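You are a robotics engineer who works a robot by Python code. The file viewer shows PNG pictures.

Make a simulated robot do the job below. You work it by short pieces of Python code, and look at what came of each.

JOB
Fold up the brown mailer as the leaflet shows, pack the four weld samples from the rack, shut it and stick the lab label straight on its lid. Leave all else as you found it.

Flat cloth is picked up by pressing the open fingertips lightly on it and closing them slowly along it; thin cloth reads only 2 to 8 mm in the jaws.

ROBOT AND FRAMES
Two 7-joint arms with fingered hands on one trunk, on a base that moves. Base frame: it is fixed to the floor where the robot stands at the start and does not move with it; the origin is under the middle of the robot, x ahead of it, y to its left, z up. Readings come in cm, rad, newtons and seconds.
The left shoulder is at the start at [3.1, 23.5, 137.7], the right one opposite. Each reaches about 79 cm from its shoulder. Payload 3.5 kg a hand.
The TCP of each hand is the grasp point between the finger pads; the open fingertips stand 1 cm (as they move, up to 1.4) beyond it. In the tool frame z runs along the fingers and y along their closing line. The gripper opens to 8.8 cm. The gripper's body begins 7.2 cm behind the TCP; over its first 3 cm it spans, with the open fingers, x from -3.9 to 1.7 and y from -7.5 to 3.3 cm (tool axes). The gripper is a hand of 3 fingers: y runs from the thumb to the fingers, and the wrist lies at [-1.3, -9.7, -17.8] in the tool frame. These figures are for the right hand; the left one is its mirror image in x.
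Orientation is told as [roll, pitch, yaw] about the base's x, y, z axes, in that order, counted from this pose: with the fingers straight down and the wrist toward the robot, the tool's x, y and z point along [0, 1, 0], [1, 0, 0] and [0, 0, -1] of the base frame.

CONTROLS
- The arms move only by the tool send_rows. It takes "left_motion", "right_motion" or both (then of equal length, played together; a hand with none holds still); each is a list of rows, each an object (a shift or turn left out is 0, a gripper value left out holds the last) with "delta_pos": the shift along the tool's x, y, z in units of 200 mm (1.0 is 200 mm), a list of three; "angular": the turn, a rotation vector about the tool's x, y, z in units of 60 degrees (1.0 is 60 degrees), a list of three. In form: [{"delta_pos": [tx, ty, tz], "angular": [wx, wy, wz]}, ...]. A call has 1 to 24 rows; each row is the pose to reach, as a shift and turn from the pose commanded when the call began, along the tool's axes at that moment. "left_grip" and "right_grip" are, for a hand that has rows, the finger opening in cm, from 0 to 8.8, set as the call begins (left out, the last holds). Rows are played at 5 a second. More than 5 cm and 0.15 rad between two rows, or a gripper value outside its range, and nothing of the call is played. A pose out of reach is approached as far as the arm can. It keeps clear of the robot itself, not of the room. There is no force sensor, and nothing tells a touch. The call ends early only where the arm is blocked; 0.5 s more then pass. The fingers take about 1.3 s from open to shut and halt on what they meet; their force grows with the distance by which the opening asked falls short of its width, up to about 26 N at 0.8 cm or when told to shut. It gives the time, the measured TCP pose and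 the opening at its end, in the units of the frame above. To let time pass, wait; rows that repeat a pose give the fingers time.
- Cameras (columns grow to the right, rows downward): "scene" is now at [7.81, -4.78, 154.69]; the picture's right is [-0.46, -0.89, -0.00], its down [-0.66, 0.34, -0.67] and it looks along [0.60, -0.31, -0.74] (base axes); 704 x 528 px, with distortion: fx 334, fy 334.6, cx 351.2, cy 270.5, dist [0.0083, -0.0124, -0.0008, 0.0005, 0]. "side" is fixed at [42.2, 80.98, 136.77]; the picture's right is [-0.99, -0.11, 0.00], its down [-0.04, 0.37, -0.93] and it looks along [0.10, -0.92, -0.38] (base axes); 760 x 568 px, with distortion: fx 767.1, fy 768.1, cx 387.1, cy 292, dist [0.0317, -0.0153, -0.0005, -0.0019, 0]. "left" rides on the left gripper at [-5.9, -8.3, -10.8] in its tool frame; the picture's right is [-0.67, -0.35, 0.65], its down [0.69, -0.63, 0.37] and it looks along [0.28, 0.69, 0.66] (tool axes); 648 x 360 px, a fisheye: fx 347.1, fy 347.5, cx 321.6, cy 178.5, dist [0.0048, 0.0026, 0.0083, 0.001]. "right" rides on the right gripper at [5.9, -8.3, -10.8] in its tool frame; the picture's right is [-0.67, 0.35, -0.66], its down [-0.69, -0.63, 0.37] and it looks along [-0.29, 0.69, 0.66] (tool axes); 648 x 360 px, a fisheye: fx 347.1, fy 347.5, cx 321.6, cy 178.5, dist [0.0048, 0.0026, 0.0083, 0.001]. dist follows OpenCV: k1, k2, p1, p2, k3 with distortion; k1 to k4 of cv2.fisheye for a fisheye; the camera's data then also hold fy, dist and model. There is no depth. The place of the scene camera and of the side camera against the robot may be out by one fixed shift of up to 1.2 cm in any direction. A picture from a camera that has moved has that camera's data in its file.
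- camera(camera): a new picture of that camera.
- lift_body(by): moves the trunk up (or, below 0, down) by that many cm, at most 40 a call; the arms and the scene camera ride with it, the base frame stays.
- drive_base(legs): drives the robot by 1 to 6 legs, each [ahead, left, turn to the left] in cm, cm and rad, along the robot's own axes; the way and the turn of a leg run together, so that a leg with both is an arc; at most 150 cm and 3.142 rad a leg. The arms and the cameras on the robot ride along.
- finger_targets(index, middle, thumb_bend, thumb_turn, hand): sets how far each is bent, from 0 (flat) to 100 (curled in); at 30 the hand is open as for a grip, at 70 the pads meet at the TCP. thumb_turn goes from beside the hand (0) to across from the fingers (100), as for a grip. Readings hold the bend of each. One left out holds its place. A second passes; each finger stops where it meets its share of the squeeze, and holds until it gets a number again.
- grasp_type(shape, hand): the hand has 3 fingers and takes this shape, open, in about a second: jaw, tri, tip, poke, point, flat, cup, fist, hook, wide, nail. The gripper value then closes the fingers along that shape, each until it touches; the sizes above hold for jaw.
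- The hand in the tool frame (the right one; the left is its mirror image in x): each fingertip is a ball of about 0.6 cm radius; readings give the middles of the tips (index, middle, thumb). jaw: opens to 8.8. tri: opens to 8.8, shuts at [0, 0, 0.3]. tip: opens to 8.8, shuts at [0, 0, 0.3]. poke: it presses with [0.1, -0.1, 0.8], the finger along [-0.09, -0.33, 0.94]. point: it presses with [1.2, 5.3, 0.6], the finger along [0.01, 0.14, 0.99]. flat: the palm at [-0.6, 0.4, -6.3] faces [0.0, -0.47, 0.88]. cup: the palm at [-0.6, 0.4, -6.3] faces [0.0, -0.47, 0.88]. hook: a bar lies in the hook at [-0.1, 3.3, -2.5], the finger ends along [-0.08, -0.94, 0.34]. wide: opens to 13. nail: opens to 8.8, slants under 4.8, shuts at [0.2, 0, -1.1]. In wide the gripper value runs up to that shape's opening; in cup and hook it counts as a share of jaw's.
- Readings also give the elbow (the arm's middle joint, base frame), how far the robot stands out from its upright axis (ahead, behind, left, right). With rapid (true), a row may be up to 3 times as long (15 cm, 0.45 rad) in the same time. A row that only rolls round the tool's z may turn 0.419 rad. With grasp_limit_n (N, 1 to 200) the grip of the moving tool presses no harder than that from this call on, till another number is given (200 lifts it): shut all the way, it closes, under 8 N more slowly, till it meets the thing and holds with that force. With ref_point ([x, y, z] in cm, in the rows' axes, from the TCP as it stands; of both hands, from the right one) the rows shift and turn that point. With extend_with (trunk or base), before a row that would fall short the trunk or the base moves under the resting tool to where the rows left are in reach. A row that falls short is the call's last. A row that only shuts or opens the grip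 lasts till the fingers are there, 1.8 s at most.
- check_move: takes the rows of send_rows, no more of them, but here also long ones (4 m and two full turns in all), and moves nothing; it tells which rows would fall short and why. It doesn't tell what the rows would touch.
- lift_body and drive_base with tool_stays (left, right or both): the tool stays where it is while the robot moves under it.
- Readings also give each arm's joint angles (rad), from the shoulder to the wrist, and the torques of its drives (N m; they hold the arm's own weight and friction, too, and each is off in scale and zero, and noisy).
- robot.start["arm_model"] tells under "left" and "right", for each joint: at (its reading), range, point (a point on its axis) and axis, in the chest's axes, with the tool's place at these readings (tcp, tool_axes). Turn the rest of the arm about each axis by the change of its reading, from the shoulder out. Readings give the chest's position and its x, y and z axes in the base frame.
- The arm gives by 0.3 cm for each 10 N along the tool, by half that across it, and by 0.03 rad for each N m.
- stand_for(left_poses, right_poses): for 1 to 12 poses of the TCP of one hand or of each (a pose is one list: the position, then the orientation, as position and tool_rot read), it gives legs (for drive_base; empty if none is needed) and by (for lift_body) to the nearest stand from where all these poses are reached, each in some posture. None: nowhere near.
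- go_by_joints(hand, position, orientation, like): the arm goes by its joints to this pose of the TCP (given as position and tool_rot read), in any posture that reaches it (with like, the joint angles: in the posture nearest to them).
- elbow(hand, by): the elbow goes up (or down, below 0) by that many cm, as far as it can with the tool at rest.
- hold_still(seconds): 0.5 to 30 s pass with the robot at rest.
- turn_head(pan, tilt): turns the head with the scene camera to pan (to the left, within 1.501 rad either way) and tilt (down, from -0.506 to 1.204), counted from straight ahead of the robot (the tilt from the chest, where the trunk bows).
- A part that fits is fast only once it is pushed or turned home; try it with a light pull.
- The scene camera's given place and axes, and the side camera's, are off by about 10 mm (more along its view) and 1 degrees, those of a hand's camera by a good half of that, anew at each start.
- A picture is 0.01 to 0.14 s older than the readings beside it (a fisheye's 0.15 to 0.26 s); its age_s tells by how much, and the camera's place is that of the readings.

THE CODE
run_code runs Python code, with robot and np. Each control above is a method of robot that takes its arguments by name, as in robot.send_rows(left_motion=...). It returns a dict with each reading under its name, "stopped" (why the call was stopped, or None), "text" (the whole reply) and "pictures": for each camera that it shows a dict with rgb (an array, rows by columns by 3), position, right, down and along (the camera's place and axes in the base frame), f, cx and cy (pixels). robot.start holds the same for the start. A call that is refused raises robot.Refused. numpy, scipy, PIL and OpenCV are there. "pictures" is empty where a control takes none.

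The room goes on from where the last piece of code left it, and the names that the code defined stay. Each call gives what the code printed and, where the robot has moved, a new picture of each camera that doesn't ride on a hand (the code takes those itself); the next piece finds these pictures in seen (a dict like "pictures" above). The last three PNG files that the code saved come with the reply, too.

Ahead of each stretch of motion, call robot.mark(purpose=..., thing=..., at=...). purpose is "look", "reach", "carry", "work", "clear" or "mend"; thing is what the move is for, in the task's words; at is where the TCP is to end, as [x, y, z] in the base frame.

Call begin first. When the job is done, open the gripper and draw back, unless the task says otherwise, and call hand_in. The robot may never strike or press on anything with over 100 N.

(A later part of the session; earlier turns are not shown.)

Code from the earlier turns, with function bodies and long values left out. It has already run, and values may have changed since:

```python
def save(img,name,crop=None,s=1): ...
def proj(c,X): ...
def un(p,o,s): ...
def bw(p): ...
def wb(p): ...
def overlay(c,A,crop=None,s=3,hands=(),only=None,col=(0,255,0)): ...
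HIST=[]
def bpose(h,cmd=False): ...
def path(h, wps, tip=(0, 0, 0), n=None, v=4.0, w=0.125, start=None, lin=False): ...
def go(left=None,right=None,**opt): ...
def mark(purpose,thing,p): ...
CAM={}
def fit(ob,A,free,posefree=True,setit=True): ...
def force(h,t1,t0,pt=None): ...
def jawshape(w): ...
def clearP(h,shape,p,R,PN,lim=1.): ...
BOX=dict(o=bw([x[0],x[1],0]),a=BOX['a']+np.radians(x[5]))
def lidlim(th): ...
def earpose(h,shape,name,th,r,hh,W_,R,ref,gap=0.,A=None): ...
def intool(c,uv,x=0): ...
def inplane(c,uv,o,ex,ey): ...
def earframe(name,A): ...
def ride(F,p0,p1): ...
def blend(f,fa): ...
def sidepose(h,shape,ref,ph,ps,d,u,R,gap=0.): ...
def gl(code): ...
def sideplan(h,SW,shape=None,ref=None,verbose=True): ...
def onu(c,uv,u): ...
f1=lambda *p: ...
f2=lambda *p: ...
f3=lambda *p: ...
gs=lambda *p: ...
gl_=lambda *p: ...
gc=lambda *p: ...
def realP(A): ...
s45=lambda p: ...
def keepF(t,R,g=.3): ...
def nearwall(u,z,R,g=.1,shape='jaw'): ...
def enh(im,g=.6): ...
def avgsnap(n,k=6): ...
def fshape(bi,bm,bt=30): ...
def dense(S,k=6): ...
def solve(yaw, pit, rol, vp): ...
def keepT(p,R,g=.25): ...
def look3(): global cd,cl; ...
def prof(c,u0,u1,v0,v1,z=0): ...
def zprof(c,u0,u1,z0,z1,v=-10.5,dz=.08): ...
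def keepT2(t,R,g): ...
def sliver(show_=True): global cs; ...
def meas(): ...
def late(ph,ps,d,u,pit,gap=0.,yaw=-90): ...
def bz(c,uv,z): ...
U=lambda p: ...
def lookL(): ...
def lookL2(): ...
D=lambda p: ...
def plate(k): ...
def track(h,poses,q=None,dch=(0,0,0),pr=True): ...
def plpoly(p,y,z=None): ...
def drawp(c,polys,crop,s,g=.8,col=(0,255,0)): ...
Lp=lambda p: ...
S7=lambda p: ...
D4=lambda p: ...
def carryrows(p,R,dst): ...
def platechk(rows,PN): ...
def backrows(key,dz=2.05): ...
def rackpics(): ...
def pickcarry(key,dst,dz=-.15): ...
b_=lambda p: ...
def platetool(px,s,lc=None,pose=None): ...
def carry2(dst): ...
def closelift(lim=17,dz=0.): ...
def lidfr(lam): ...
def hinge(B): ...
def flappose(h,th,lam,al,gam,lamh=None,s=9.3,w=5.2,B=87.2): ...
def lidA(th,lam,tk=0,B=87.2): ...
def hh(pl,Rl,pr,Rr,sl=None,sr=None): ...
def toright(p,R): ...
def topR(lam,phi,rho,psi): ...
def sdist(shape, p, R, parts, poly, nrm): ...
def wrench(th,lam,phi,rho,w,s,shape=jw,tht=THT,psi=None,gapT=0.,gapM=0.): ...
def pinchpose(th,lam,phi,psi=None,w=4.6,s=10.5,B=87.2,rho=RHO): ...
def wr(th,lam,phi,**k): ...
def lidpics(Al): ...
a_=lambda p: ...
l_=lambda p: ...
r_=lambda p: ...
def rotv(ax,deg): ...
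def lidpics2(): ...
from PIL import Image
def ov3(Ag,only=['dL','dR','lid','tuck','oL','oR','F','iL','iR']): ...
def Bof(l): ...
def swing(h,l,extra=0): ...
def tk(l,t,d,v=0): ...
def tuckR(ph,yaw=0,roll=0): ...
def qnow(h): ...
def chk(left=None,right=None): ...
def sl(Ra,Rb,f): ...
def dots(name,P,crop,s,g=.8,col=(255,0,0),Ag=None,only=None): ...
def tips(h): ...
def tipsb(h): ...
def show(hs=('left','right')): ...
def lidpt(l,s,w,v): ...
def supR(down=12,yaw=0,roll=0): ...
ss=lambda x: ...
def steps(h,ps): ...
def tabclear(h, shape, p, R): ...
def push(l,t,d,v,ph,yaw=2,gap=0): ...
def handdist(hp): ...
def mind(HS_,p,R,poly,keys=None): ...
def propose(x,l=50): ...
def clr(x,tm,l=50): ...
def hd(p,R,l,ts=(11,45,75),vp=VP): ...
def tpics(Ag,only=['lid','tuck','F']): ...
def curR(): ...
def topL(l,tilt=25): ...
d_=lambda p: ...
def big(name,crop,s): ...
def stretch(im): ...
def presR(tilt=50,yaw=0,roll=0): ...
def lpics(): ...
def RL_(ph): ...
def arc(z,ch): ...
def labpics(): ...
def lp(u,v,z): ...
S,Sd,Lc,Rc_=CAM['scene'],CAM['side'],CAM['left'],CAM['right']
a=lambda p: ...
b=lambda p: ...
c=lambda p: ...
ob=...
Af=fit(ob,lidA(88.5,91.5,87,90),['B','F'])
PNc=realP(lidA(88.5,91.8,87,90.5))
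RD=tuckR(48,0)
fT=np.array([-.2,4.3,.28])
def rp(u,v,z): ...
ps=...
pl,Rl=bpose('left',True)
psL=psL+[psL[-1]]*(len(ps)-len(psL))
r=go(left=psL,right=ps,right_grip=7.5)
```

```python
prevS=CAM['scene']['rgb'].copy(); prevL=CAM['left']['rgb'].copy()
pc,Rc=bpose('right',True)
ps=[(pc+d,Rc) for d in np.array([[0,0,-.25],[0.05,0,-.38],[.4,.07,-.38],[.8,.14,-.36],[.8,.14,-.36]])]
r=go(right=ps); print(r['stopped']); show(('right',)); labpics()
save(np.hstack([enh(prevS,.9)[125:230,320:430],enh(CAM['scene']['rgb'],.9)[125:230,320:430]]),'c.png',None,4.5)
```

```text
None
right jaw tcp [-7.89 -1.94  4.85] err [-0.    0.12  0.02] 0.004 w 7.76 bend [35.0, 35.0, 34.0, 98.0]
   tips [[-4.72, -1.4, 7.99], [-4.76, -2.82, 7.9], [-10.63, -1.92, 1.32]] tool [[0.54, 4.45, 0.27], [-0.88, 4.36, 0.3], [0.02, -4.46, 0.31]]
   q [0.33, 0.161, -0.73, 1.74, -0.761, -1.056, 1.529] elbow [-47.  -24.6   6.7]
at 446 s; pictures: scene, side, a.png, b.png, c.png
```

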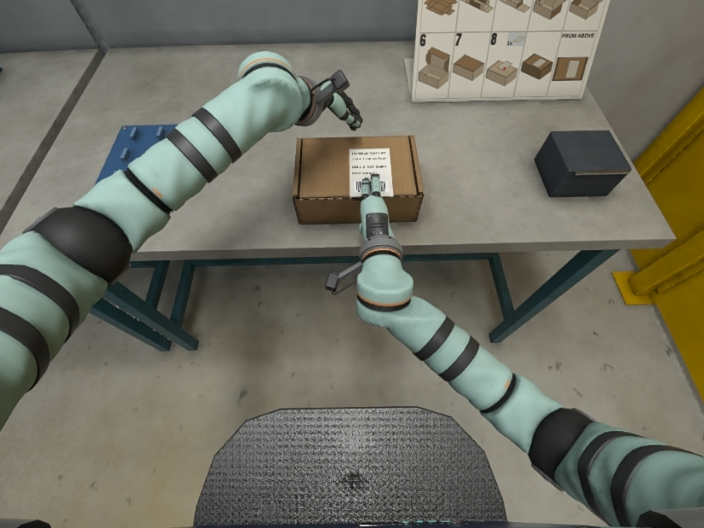

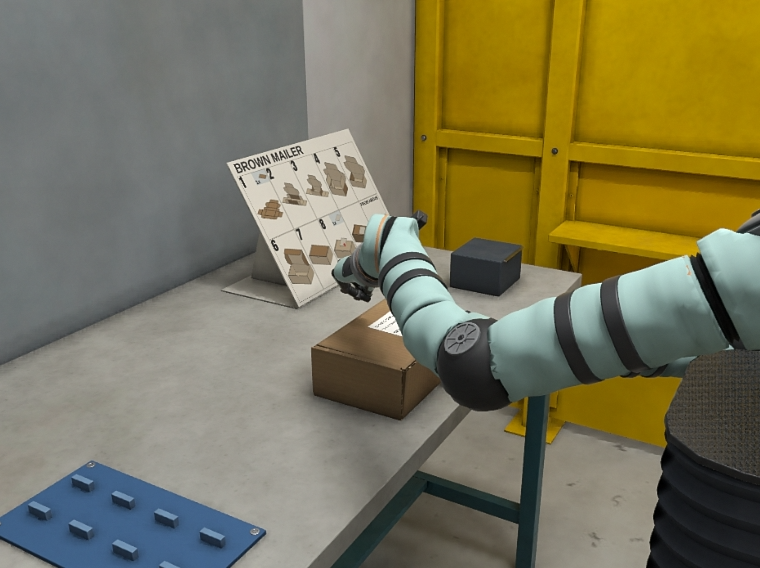

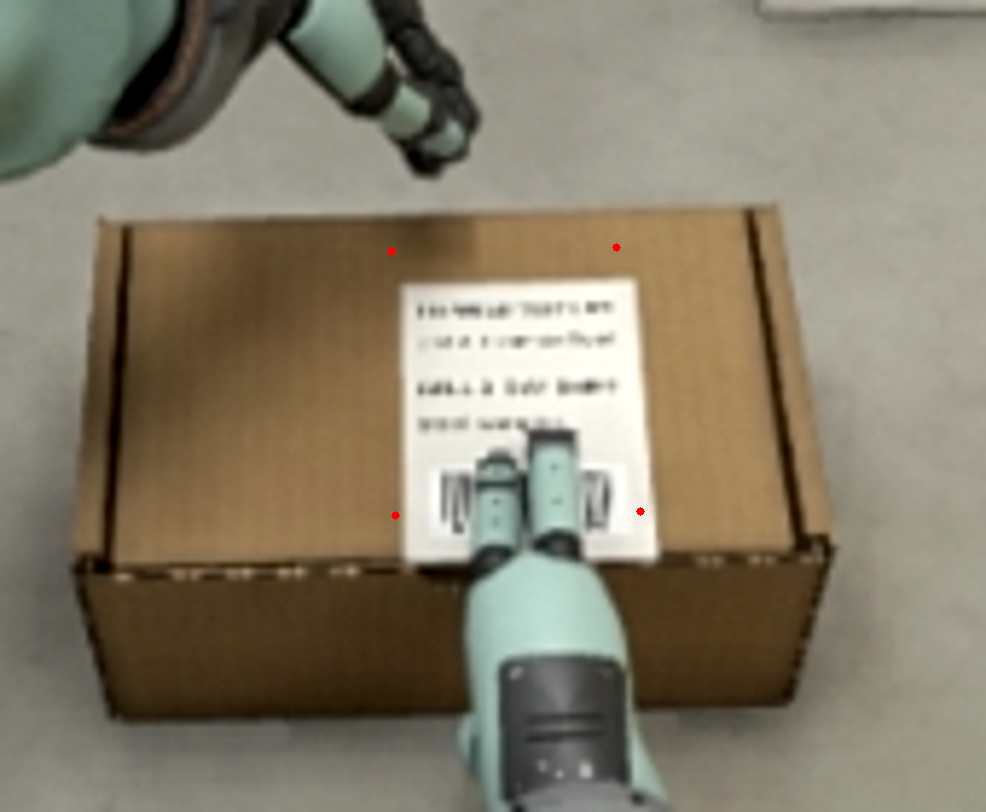

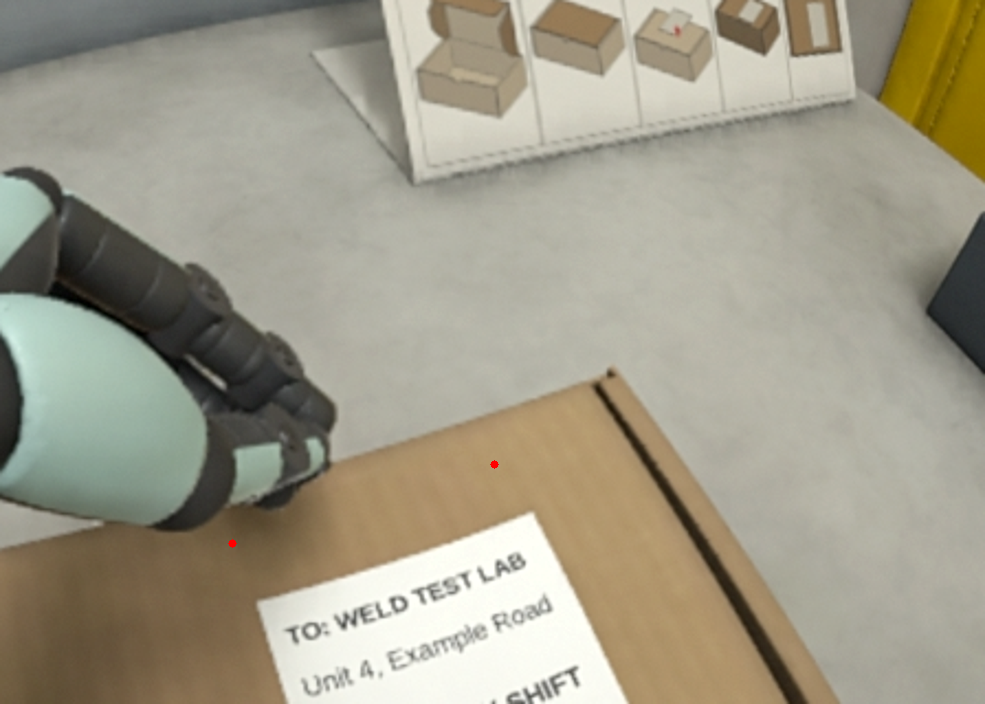

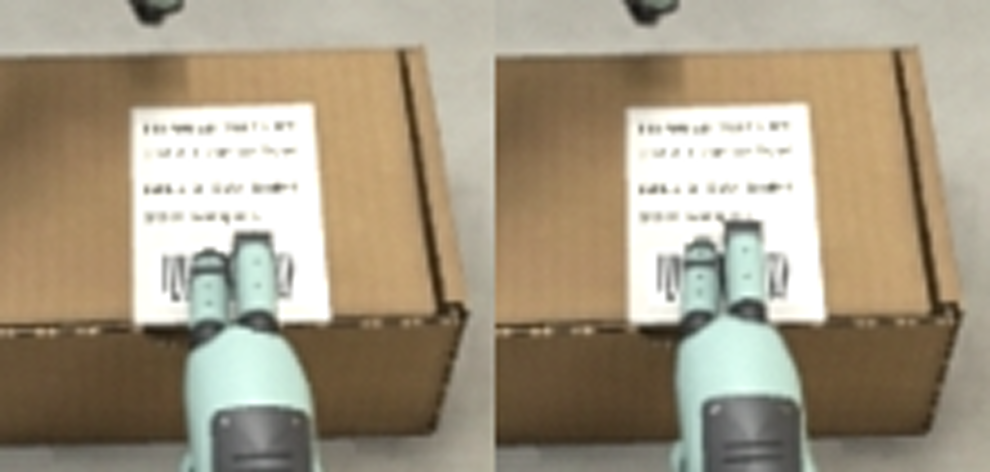

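```python
for k in (-1,-2,-3,-4): print(HIST[k]['clock'],HIST[k]['right_joint torques'],HIST[k]['right_fingertips'],HIST[k]['right_position'])
try: print(force('right',np.array(HIST[-1]['right_joint torques']),np.array(HIST[-2]['right_joint torques'])))
except Exception as e: print(e)
Image.fromarray(dots('right',list(tipsb('right')[:2])+[[-7.3,0,7.45],[-7.3,-1,7.45],[-7.95,1.3,7.72]],(260,110,420,230),6,g=.7)).save('a.png')
```

```text
445.5 [5.03, -1.47, 1.43, 3.87, -0.06, 0.03, 0.04] [[0.54, 4.45, 0.27], [-0.88, 4.36, 0.3], [0.02, -4.46, 0.31]] [44.29, -25.11, 85.17]
444.2 [5.12, -2.63, 1.09, 4.54, -0.22, 0.08, 0.04] [[0.56, 4.28, 0.25], [-0.9, 4.29, 0.27], [0.02, -4.46, 0.31]] [43.64, -25.1, 85.59]
441.3 [4.04, -0.77, 1.57, 4.38, -0.32, -0.03, 0.13] [[0.46, 1.43, 0.4], [-0.9, 1.53, 0.25], [0.0, -1.65, 0.27]] [37.49, -28.0, 92.52]
439.3 [6.96, -1.46, 1.85, 4.51, -0.3, -0.02, 0.14] [[0.41, 0.42, 0.27], [-0.93, 0.37, 0.31], [0.08, -0.46, 0.22]] [48.21, -27.23, 90.65]
[-1.9   0.85  1.37]
at 446 s; pictures: a.png
```

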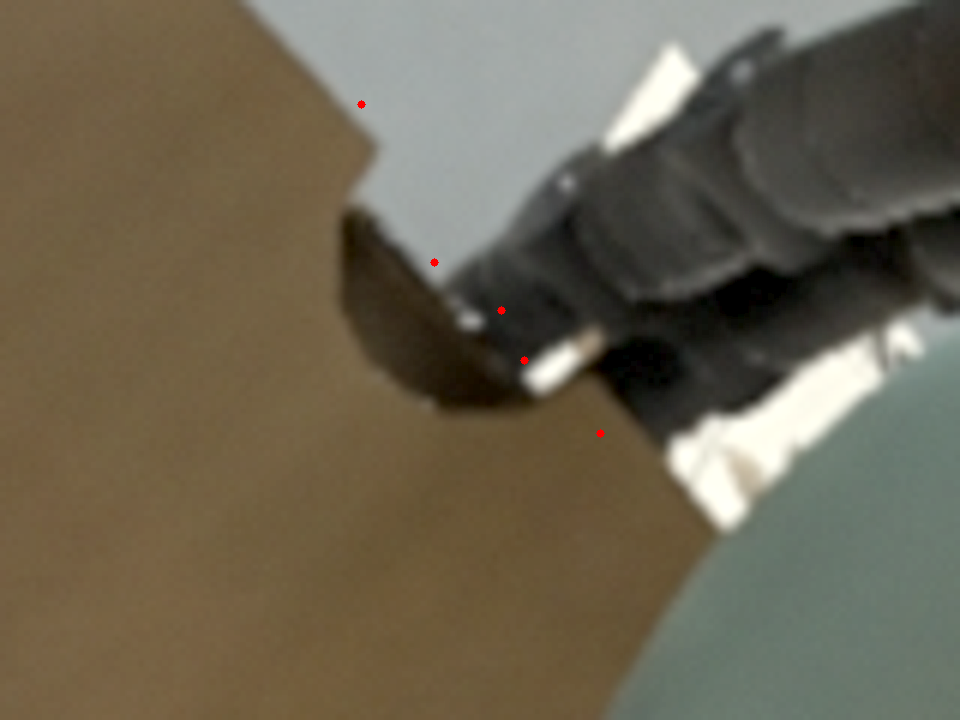

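```python
prevS=CAM['scene']['rgb'].copy(); prevL=CAM['left']['rgb'].copy()
pc,Rc=bpose('right',True)
ps=[(pc+d,Rc) for d in np.array([[0,0,-.28],[.3,.05,-.3],[.65,.1,-.3],[1.,.16,-.28],[1.,.16,-.28]])]
r=go(right=ps); print(r['stopped']); show(('right',)); labpics()
print(force('right',np.array(HIST[-1]['right_joint torques']),np.array(HIST[-2]['right_joint torques'])))
save(np.hstack([enh(prevS,.9)[125:230,320:430],enh(CAM['scene']['rgb'],.9)[125:230,320:430]]),'c.png',None,4.5)
```

```text
None
right jaw tcp [-6.95 -1.95  5.  ] err [-0.06 -0.05  0.45] 0.013 w 7.64 bend [36.0, 36.0, 34.0, 98.0]
   tips [[-3.8, -1.42, 8.16], [-3.88, -2.89, 8.0], [-9.66, -1.93, 1.44]] tool [[0.54, 4.45, 0.27], [-0.93, 4.28, 0.33], [0.02, -4.46, 0.31]]
   q [0.363, 0.164, -0.731, 1.702, -0.763, -1.056, 1.559] elbow [-45.6 -24.4   7. ]
[-5.97 -2.54  4.58]
at 447 s; pictures: scene, side, a.png, b.png, c.png
```

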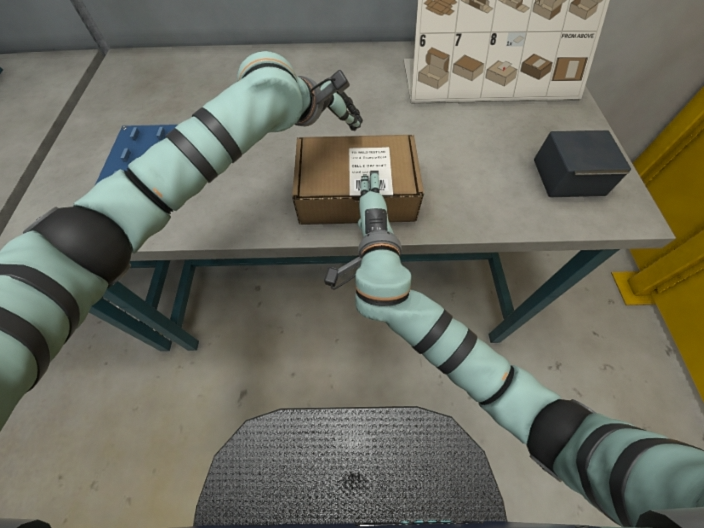

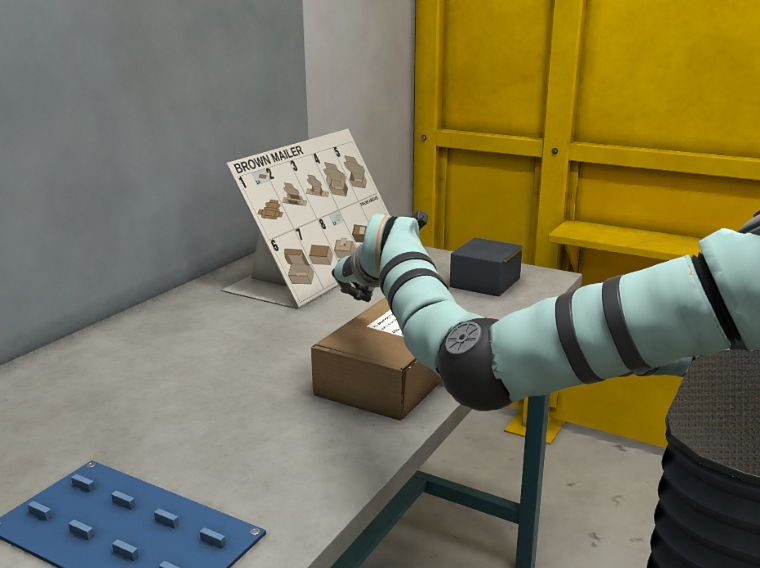

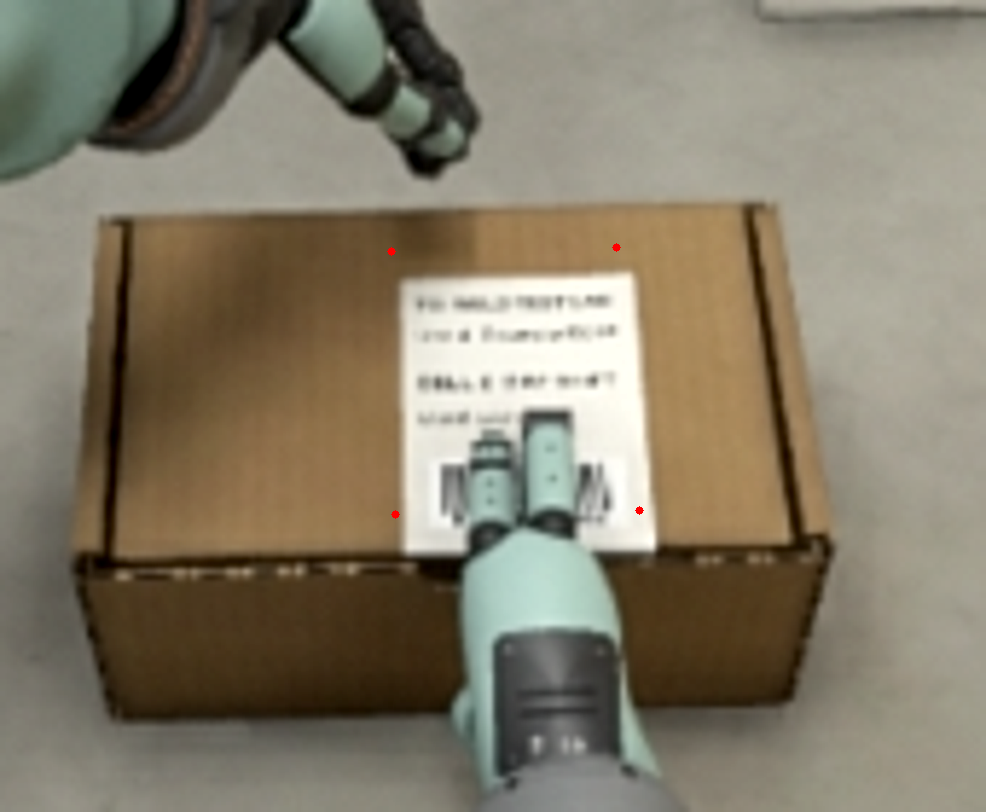

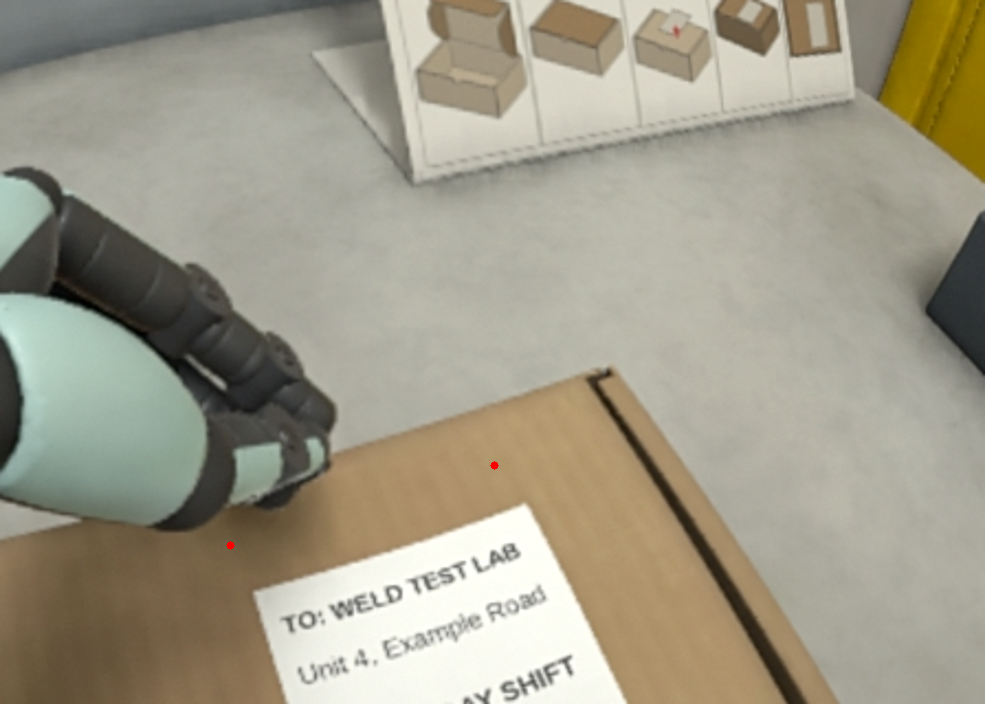

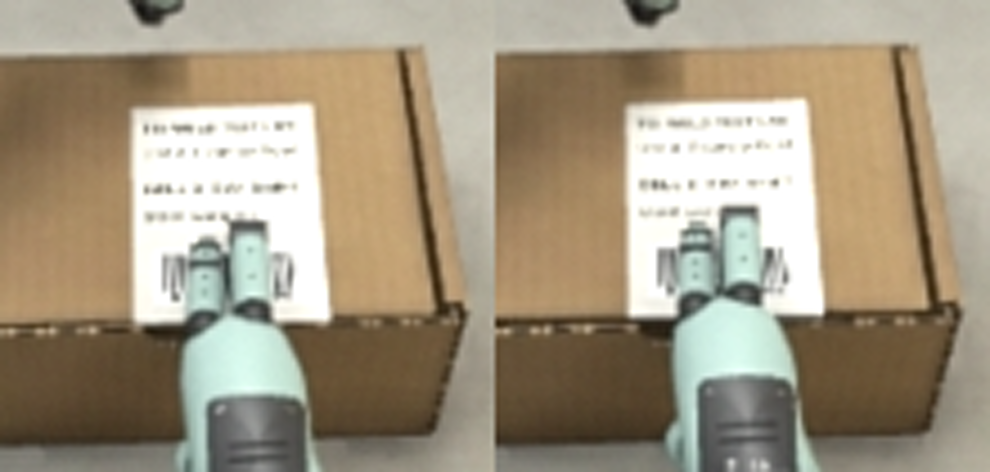

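```python
import inspect
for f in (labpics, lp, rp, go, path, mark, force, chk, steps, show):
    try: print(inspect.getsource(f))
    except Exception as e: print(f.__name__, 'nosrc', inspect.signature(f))
show()
labpics()
```

```text
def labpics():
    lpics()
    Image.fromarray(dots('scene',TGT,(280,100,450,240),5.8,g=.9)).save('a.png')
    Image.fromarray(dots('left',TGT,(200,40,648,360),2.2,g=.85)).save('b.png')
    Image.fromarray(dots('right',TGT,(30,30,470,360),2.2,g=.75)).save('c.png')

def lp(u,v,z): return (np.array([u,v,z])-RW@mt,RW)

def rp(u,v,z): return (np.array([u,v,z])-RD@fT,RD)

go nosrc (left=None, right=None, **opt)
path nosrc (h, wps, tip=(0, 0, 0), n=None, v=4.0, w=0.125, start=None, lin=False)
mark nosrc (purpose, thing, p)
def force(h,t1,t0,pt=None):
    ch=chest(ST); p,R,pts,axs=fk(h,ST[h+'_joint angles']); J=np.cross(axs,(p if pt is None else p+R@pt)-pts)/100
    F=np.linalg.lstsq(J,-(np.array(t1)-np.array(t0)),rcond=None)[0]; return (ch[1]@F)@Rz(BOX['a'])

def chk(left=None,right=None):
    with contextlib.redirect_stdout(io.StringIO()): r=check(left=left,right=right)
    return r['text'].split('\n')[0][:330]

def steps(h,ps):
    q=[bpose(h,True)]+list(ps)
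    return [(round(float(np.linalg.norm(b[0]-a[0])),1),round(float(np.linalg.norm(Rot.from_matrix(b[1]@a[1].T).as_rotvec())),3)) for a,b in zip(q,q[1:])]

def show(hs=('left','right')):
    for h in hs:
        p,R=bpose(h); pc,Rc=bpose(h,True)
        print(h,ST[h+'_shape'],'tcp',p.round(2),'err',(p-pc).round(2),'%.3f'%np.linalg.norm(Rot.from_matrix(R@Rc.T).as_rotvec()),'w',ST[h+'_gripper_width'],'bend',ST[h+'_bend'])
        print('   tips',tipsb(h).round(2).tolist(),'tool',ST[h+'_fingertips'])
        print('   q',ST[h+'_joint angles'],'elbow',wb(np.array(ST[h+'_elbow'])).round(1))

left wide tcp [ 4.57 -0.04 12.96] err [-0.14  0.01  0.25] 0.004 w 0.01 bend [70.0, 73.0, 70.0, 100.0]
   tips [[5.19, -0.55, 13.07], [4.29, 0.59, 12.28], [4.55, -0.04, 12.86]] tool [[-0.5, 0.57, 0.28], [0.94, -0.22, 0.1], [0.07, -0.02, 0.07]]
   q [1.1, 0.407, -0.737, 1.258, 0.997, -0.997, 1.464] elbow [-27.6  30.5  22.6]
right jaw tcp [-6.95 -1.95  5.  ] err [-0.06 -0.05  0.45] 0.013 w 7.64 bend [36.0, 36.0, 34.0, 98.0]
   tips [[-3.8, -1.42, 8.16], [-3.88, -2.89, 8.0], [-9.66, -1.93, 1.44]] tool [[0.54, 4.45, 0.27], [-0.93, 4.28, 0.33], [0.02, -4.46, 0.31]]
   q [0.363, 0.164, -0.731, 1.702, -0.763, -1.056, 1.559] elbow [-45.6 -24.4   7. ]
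at 447 s; pictures: a.png, b.png, c.png
```

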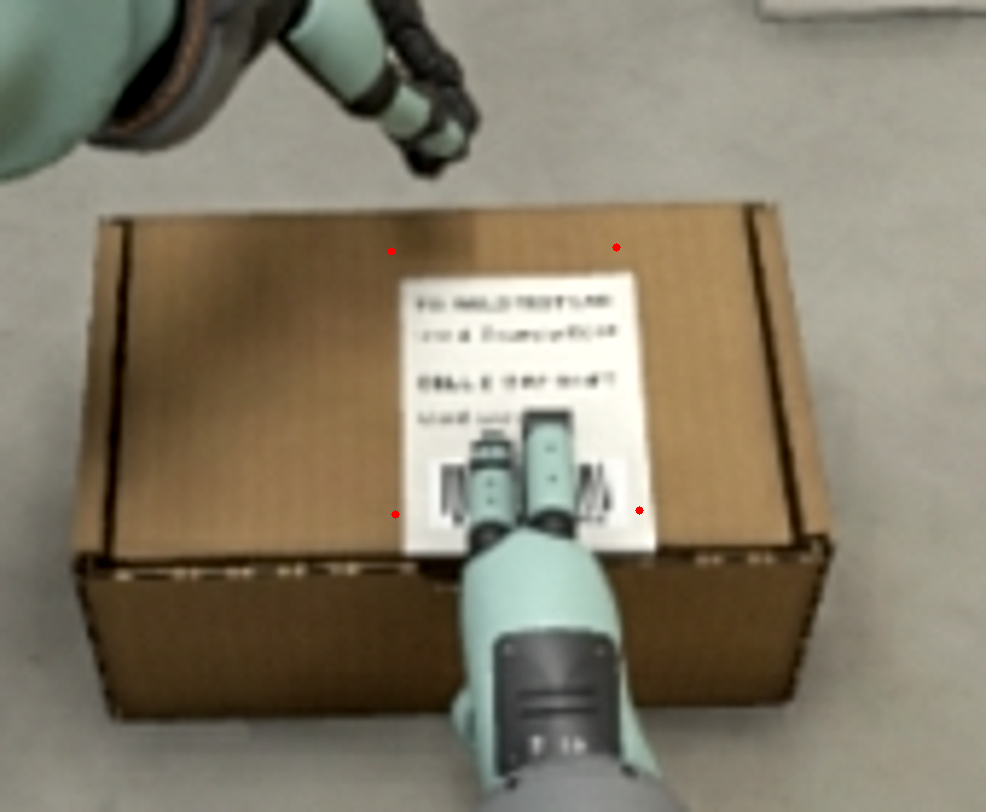

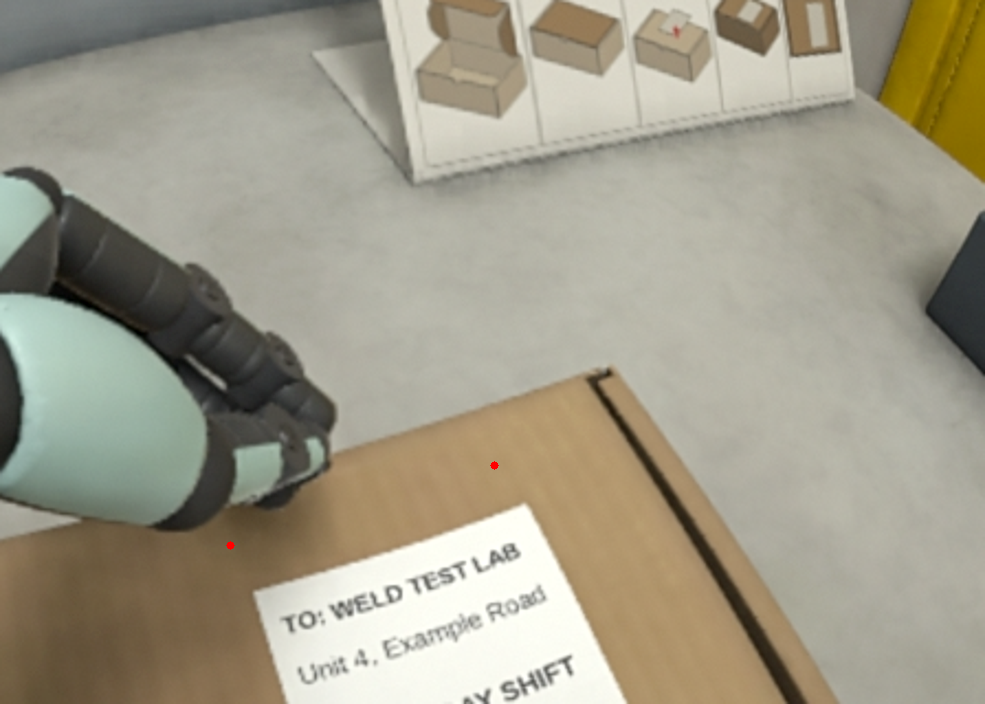

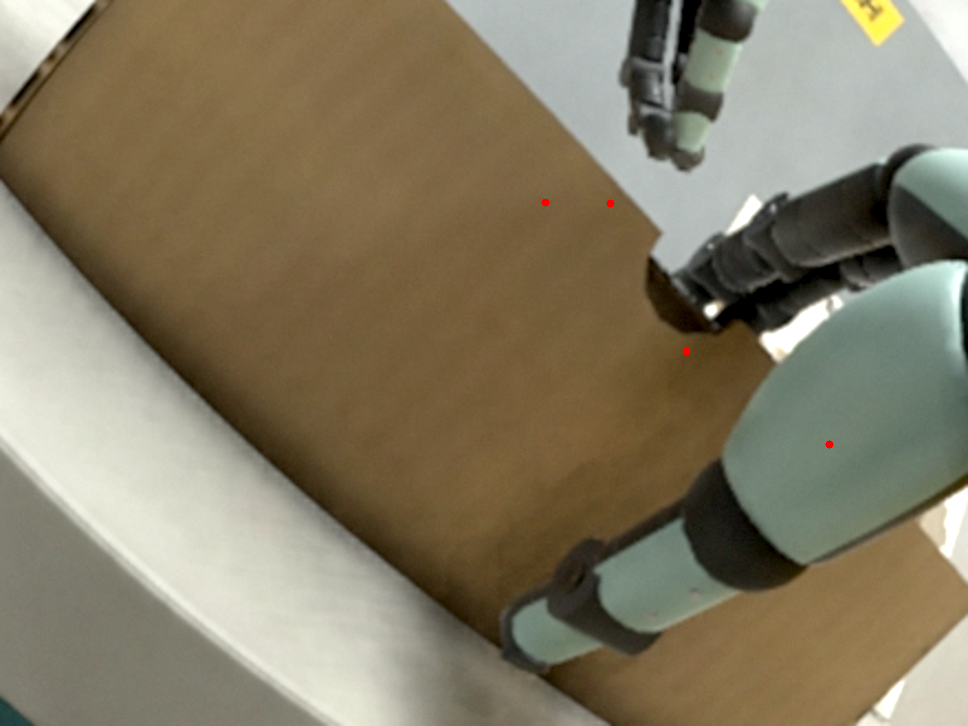

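```python
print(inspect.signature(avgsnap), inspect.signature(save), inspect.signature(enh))
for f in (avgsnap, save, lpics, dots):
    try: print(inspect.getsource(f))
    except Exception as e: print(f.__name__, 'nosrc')
from PIL import Image
Image.fromarray(CAM['left']['rgb']).resize((1296,720),Image.LANCZOS).save('a.png')
Image.fromarray(CAM['scene']['rgb']).resize((1408,1056),Image.LANCZOS).save('b.png')
import os
print([f for f in os.listdir('.') ][:80])
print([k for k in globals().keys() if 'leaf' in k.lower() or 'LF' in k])
```

```text
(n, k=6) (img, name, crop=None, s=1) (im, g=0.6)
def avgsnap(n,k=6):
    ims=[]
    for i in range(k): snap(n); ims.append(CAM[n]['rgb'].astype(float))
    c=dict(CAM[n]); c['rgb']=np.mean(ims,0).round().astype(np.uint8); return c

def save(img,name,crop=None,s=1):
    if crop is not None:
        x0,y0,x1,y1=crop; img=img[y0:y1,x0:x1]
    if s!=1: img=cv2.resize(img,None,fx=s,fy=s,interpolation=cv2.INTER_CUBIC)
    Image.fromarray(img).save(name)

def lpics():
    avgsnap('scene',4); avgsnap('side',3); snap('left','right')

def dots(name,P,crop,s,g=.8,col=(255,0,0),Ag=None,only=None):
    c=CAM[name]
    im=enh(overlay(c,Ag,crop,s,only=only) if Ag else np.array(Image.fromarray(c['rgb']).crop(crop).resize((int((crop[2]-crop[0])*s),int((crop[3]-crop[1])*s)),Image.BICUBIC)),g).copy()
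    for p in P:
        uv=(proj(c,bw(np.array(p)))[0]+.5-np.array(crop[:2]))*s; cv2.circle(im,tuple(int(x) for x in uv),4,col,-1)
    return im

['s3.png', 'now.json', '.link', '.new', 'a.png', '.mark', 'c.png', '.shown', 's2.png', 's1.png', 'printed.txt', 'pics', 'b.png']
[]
at 447 s; pictures: a.png, b.png
```

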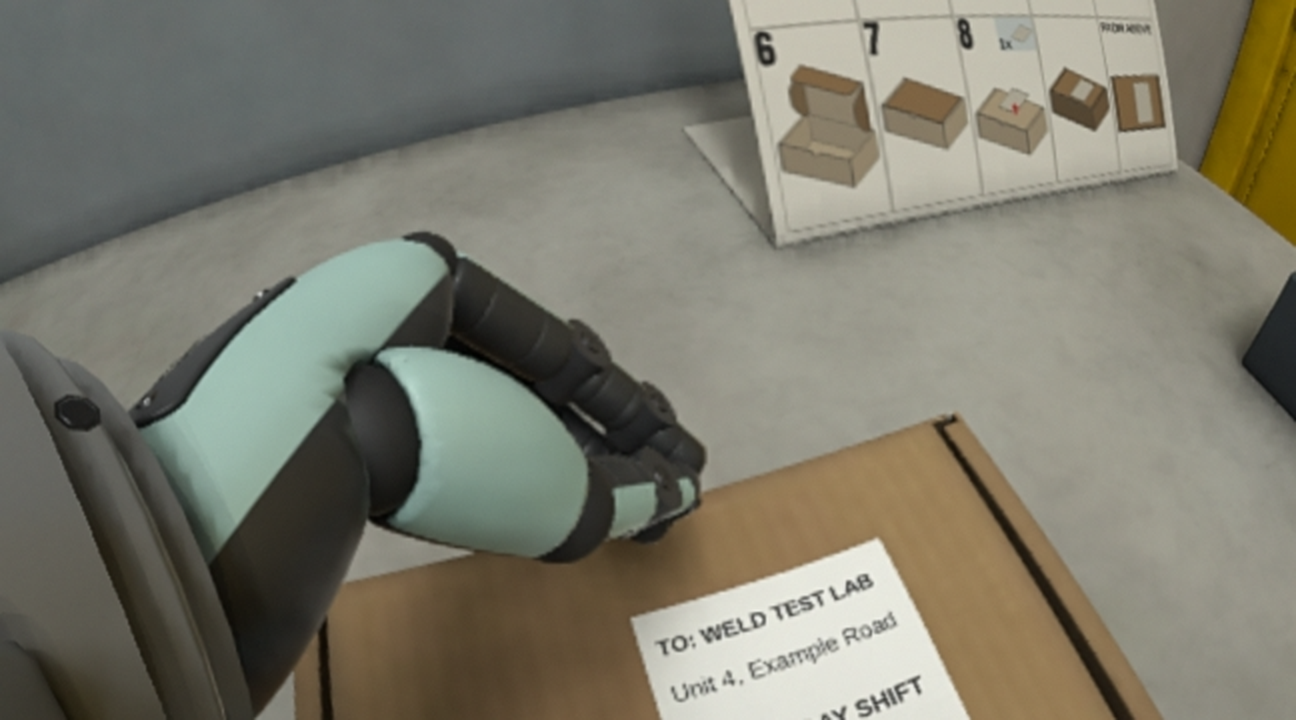

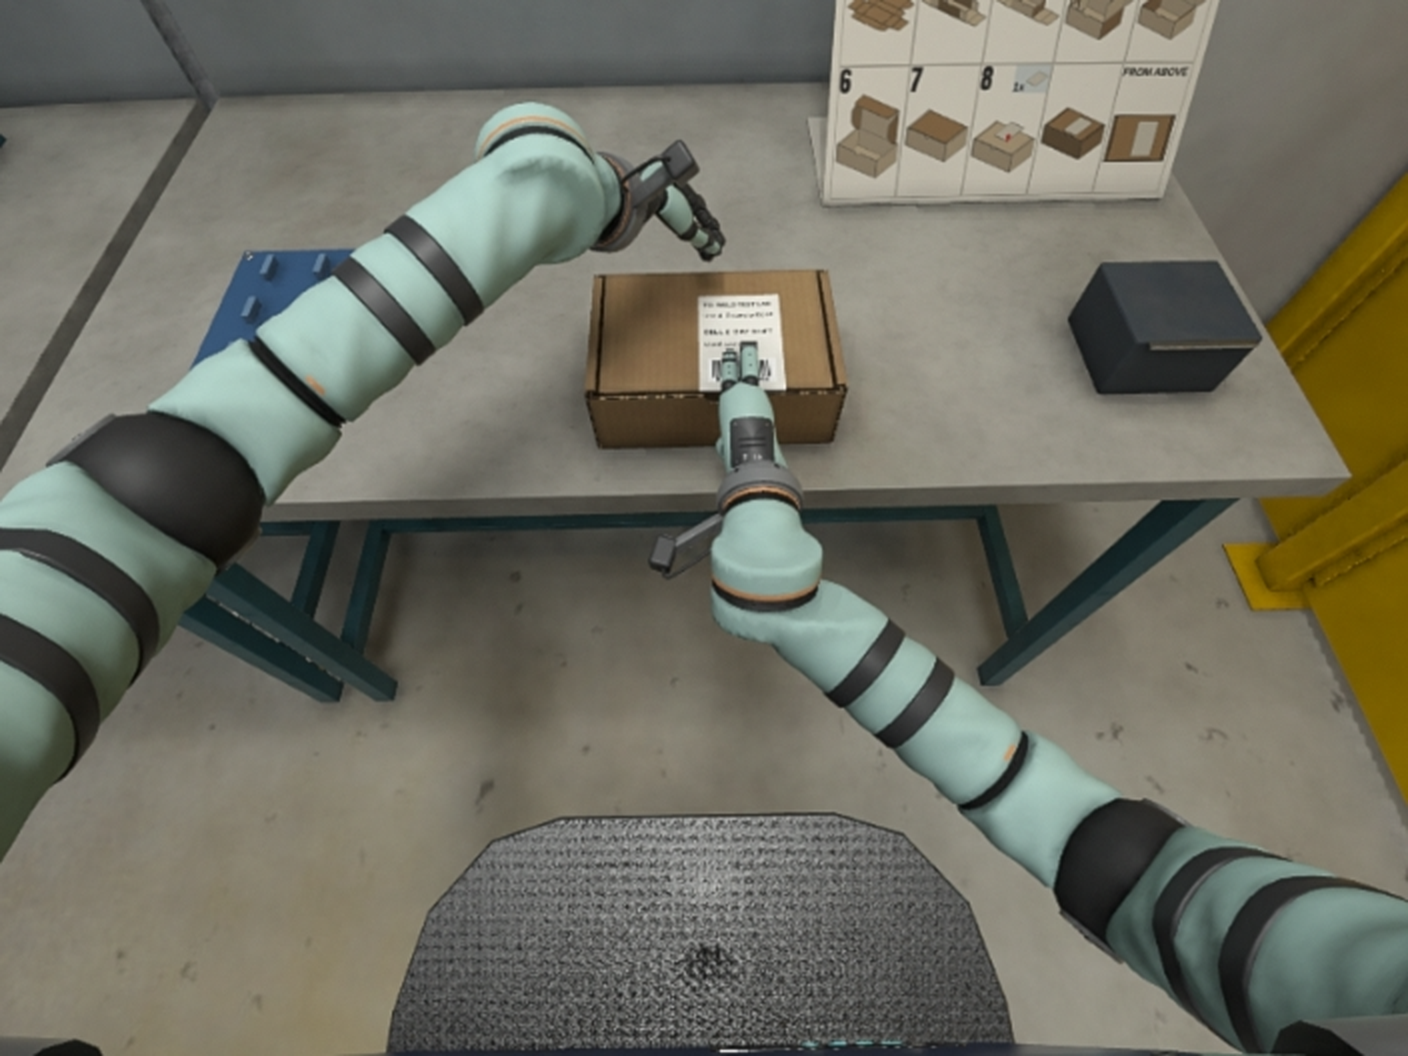

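```python
c=avgsnap('scene',24)
im=c['rgb']
save(enh(im,.8),'a.png',(325,180,425,210),12)
cr=avgsnap('right',8)
save(enh(cr['rgb'],.7),'b.png',(300,110,420,220),8)
cs=avgsnap('side',12)
P=proj(cs,bw(np.array([-3.,-2,7.5])))[0]; print(P)
x,y=int(P[0]),int(P[1])
save(enh(cs['rgb'],.8),'c.png',(max(0,x-110),max(0,y-70),x+110,y+70),5)
g=im.astype(float).mean(2)
for x in (335,340,344,347,352,355,358,384,387,390,396,400,405):
    print(x,np.round(g[190:202,x]).astype(int).tolist())
print(wb(np.array(cr['position'])), wb(np.array(c['position'])))
```

```text
[416.77 329.98]
335 [112, 112, 112, 109, 105, 69, 33, 62, 40, 57, 58, 57]
340 [110, 112, 112, 109, 101, 64, 44, 109, 118, 65, 55, 56]
344 [109, 109, 108, 106, 94, 57, 38, 66, 37, 54, 55, 53]
347 [104, 104, 102, 100, 89, 54, 36, 59, 36, 51, 52, 50]
352 [200, 197, 197, 201, 196, 117, 35, 28, 28, 43, 47, 49]
355 [212, 195, 191, 194, 188, 112, 35, 21, 23, 25, 44, 60]
358 [152, 191, 194, 194, 187, 112, 35, 21, 21, 21, 42, 66]
384 [194, 203, 201, 198, 169, 72, 44, 45, 64, 91, 112, 138]
387 [221, 212, 211, 210, 180, 77, 50, 50, 57, 57, 56, 55]
390 [214, 216, 220, 219, 185, 80, 63, 65, 55, 54, 54, 55]
396 [119, 117, 114, 97, 49, 38, 45, 53, 59, 58, 57, 56]
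400 [119, 116, 113, 101, 51, 60, 92, 73, 58, 58, 58, 58]
405 [120, 116, 114, 100, 49, 53, 49, 57, 62, 61, 59, 58]
[-20.58   3.84   4.99] [-47.17   1.58  52.47]
at 447 s; pictures: a.png, b.png, c.png
```

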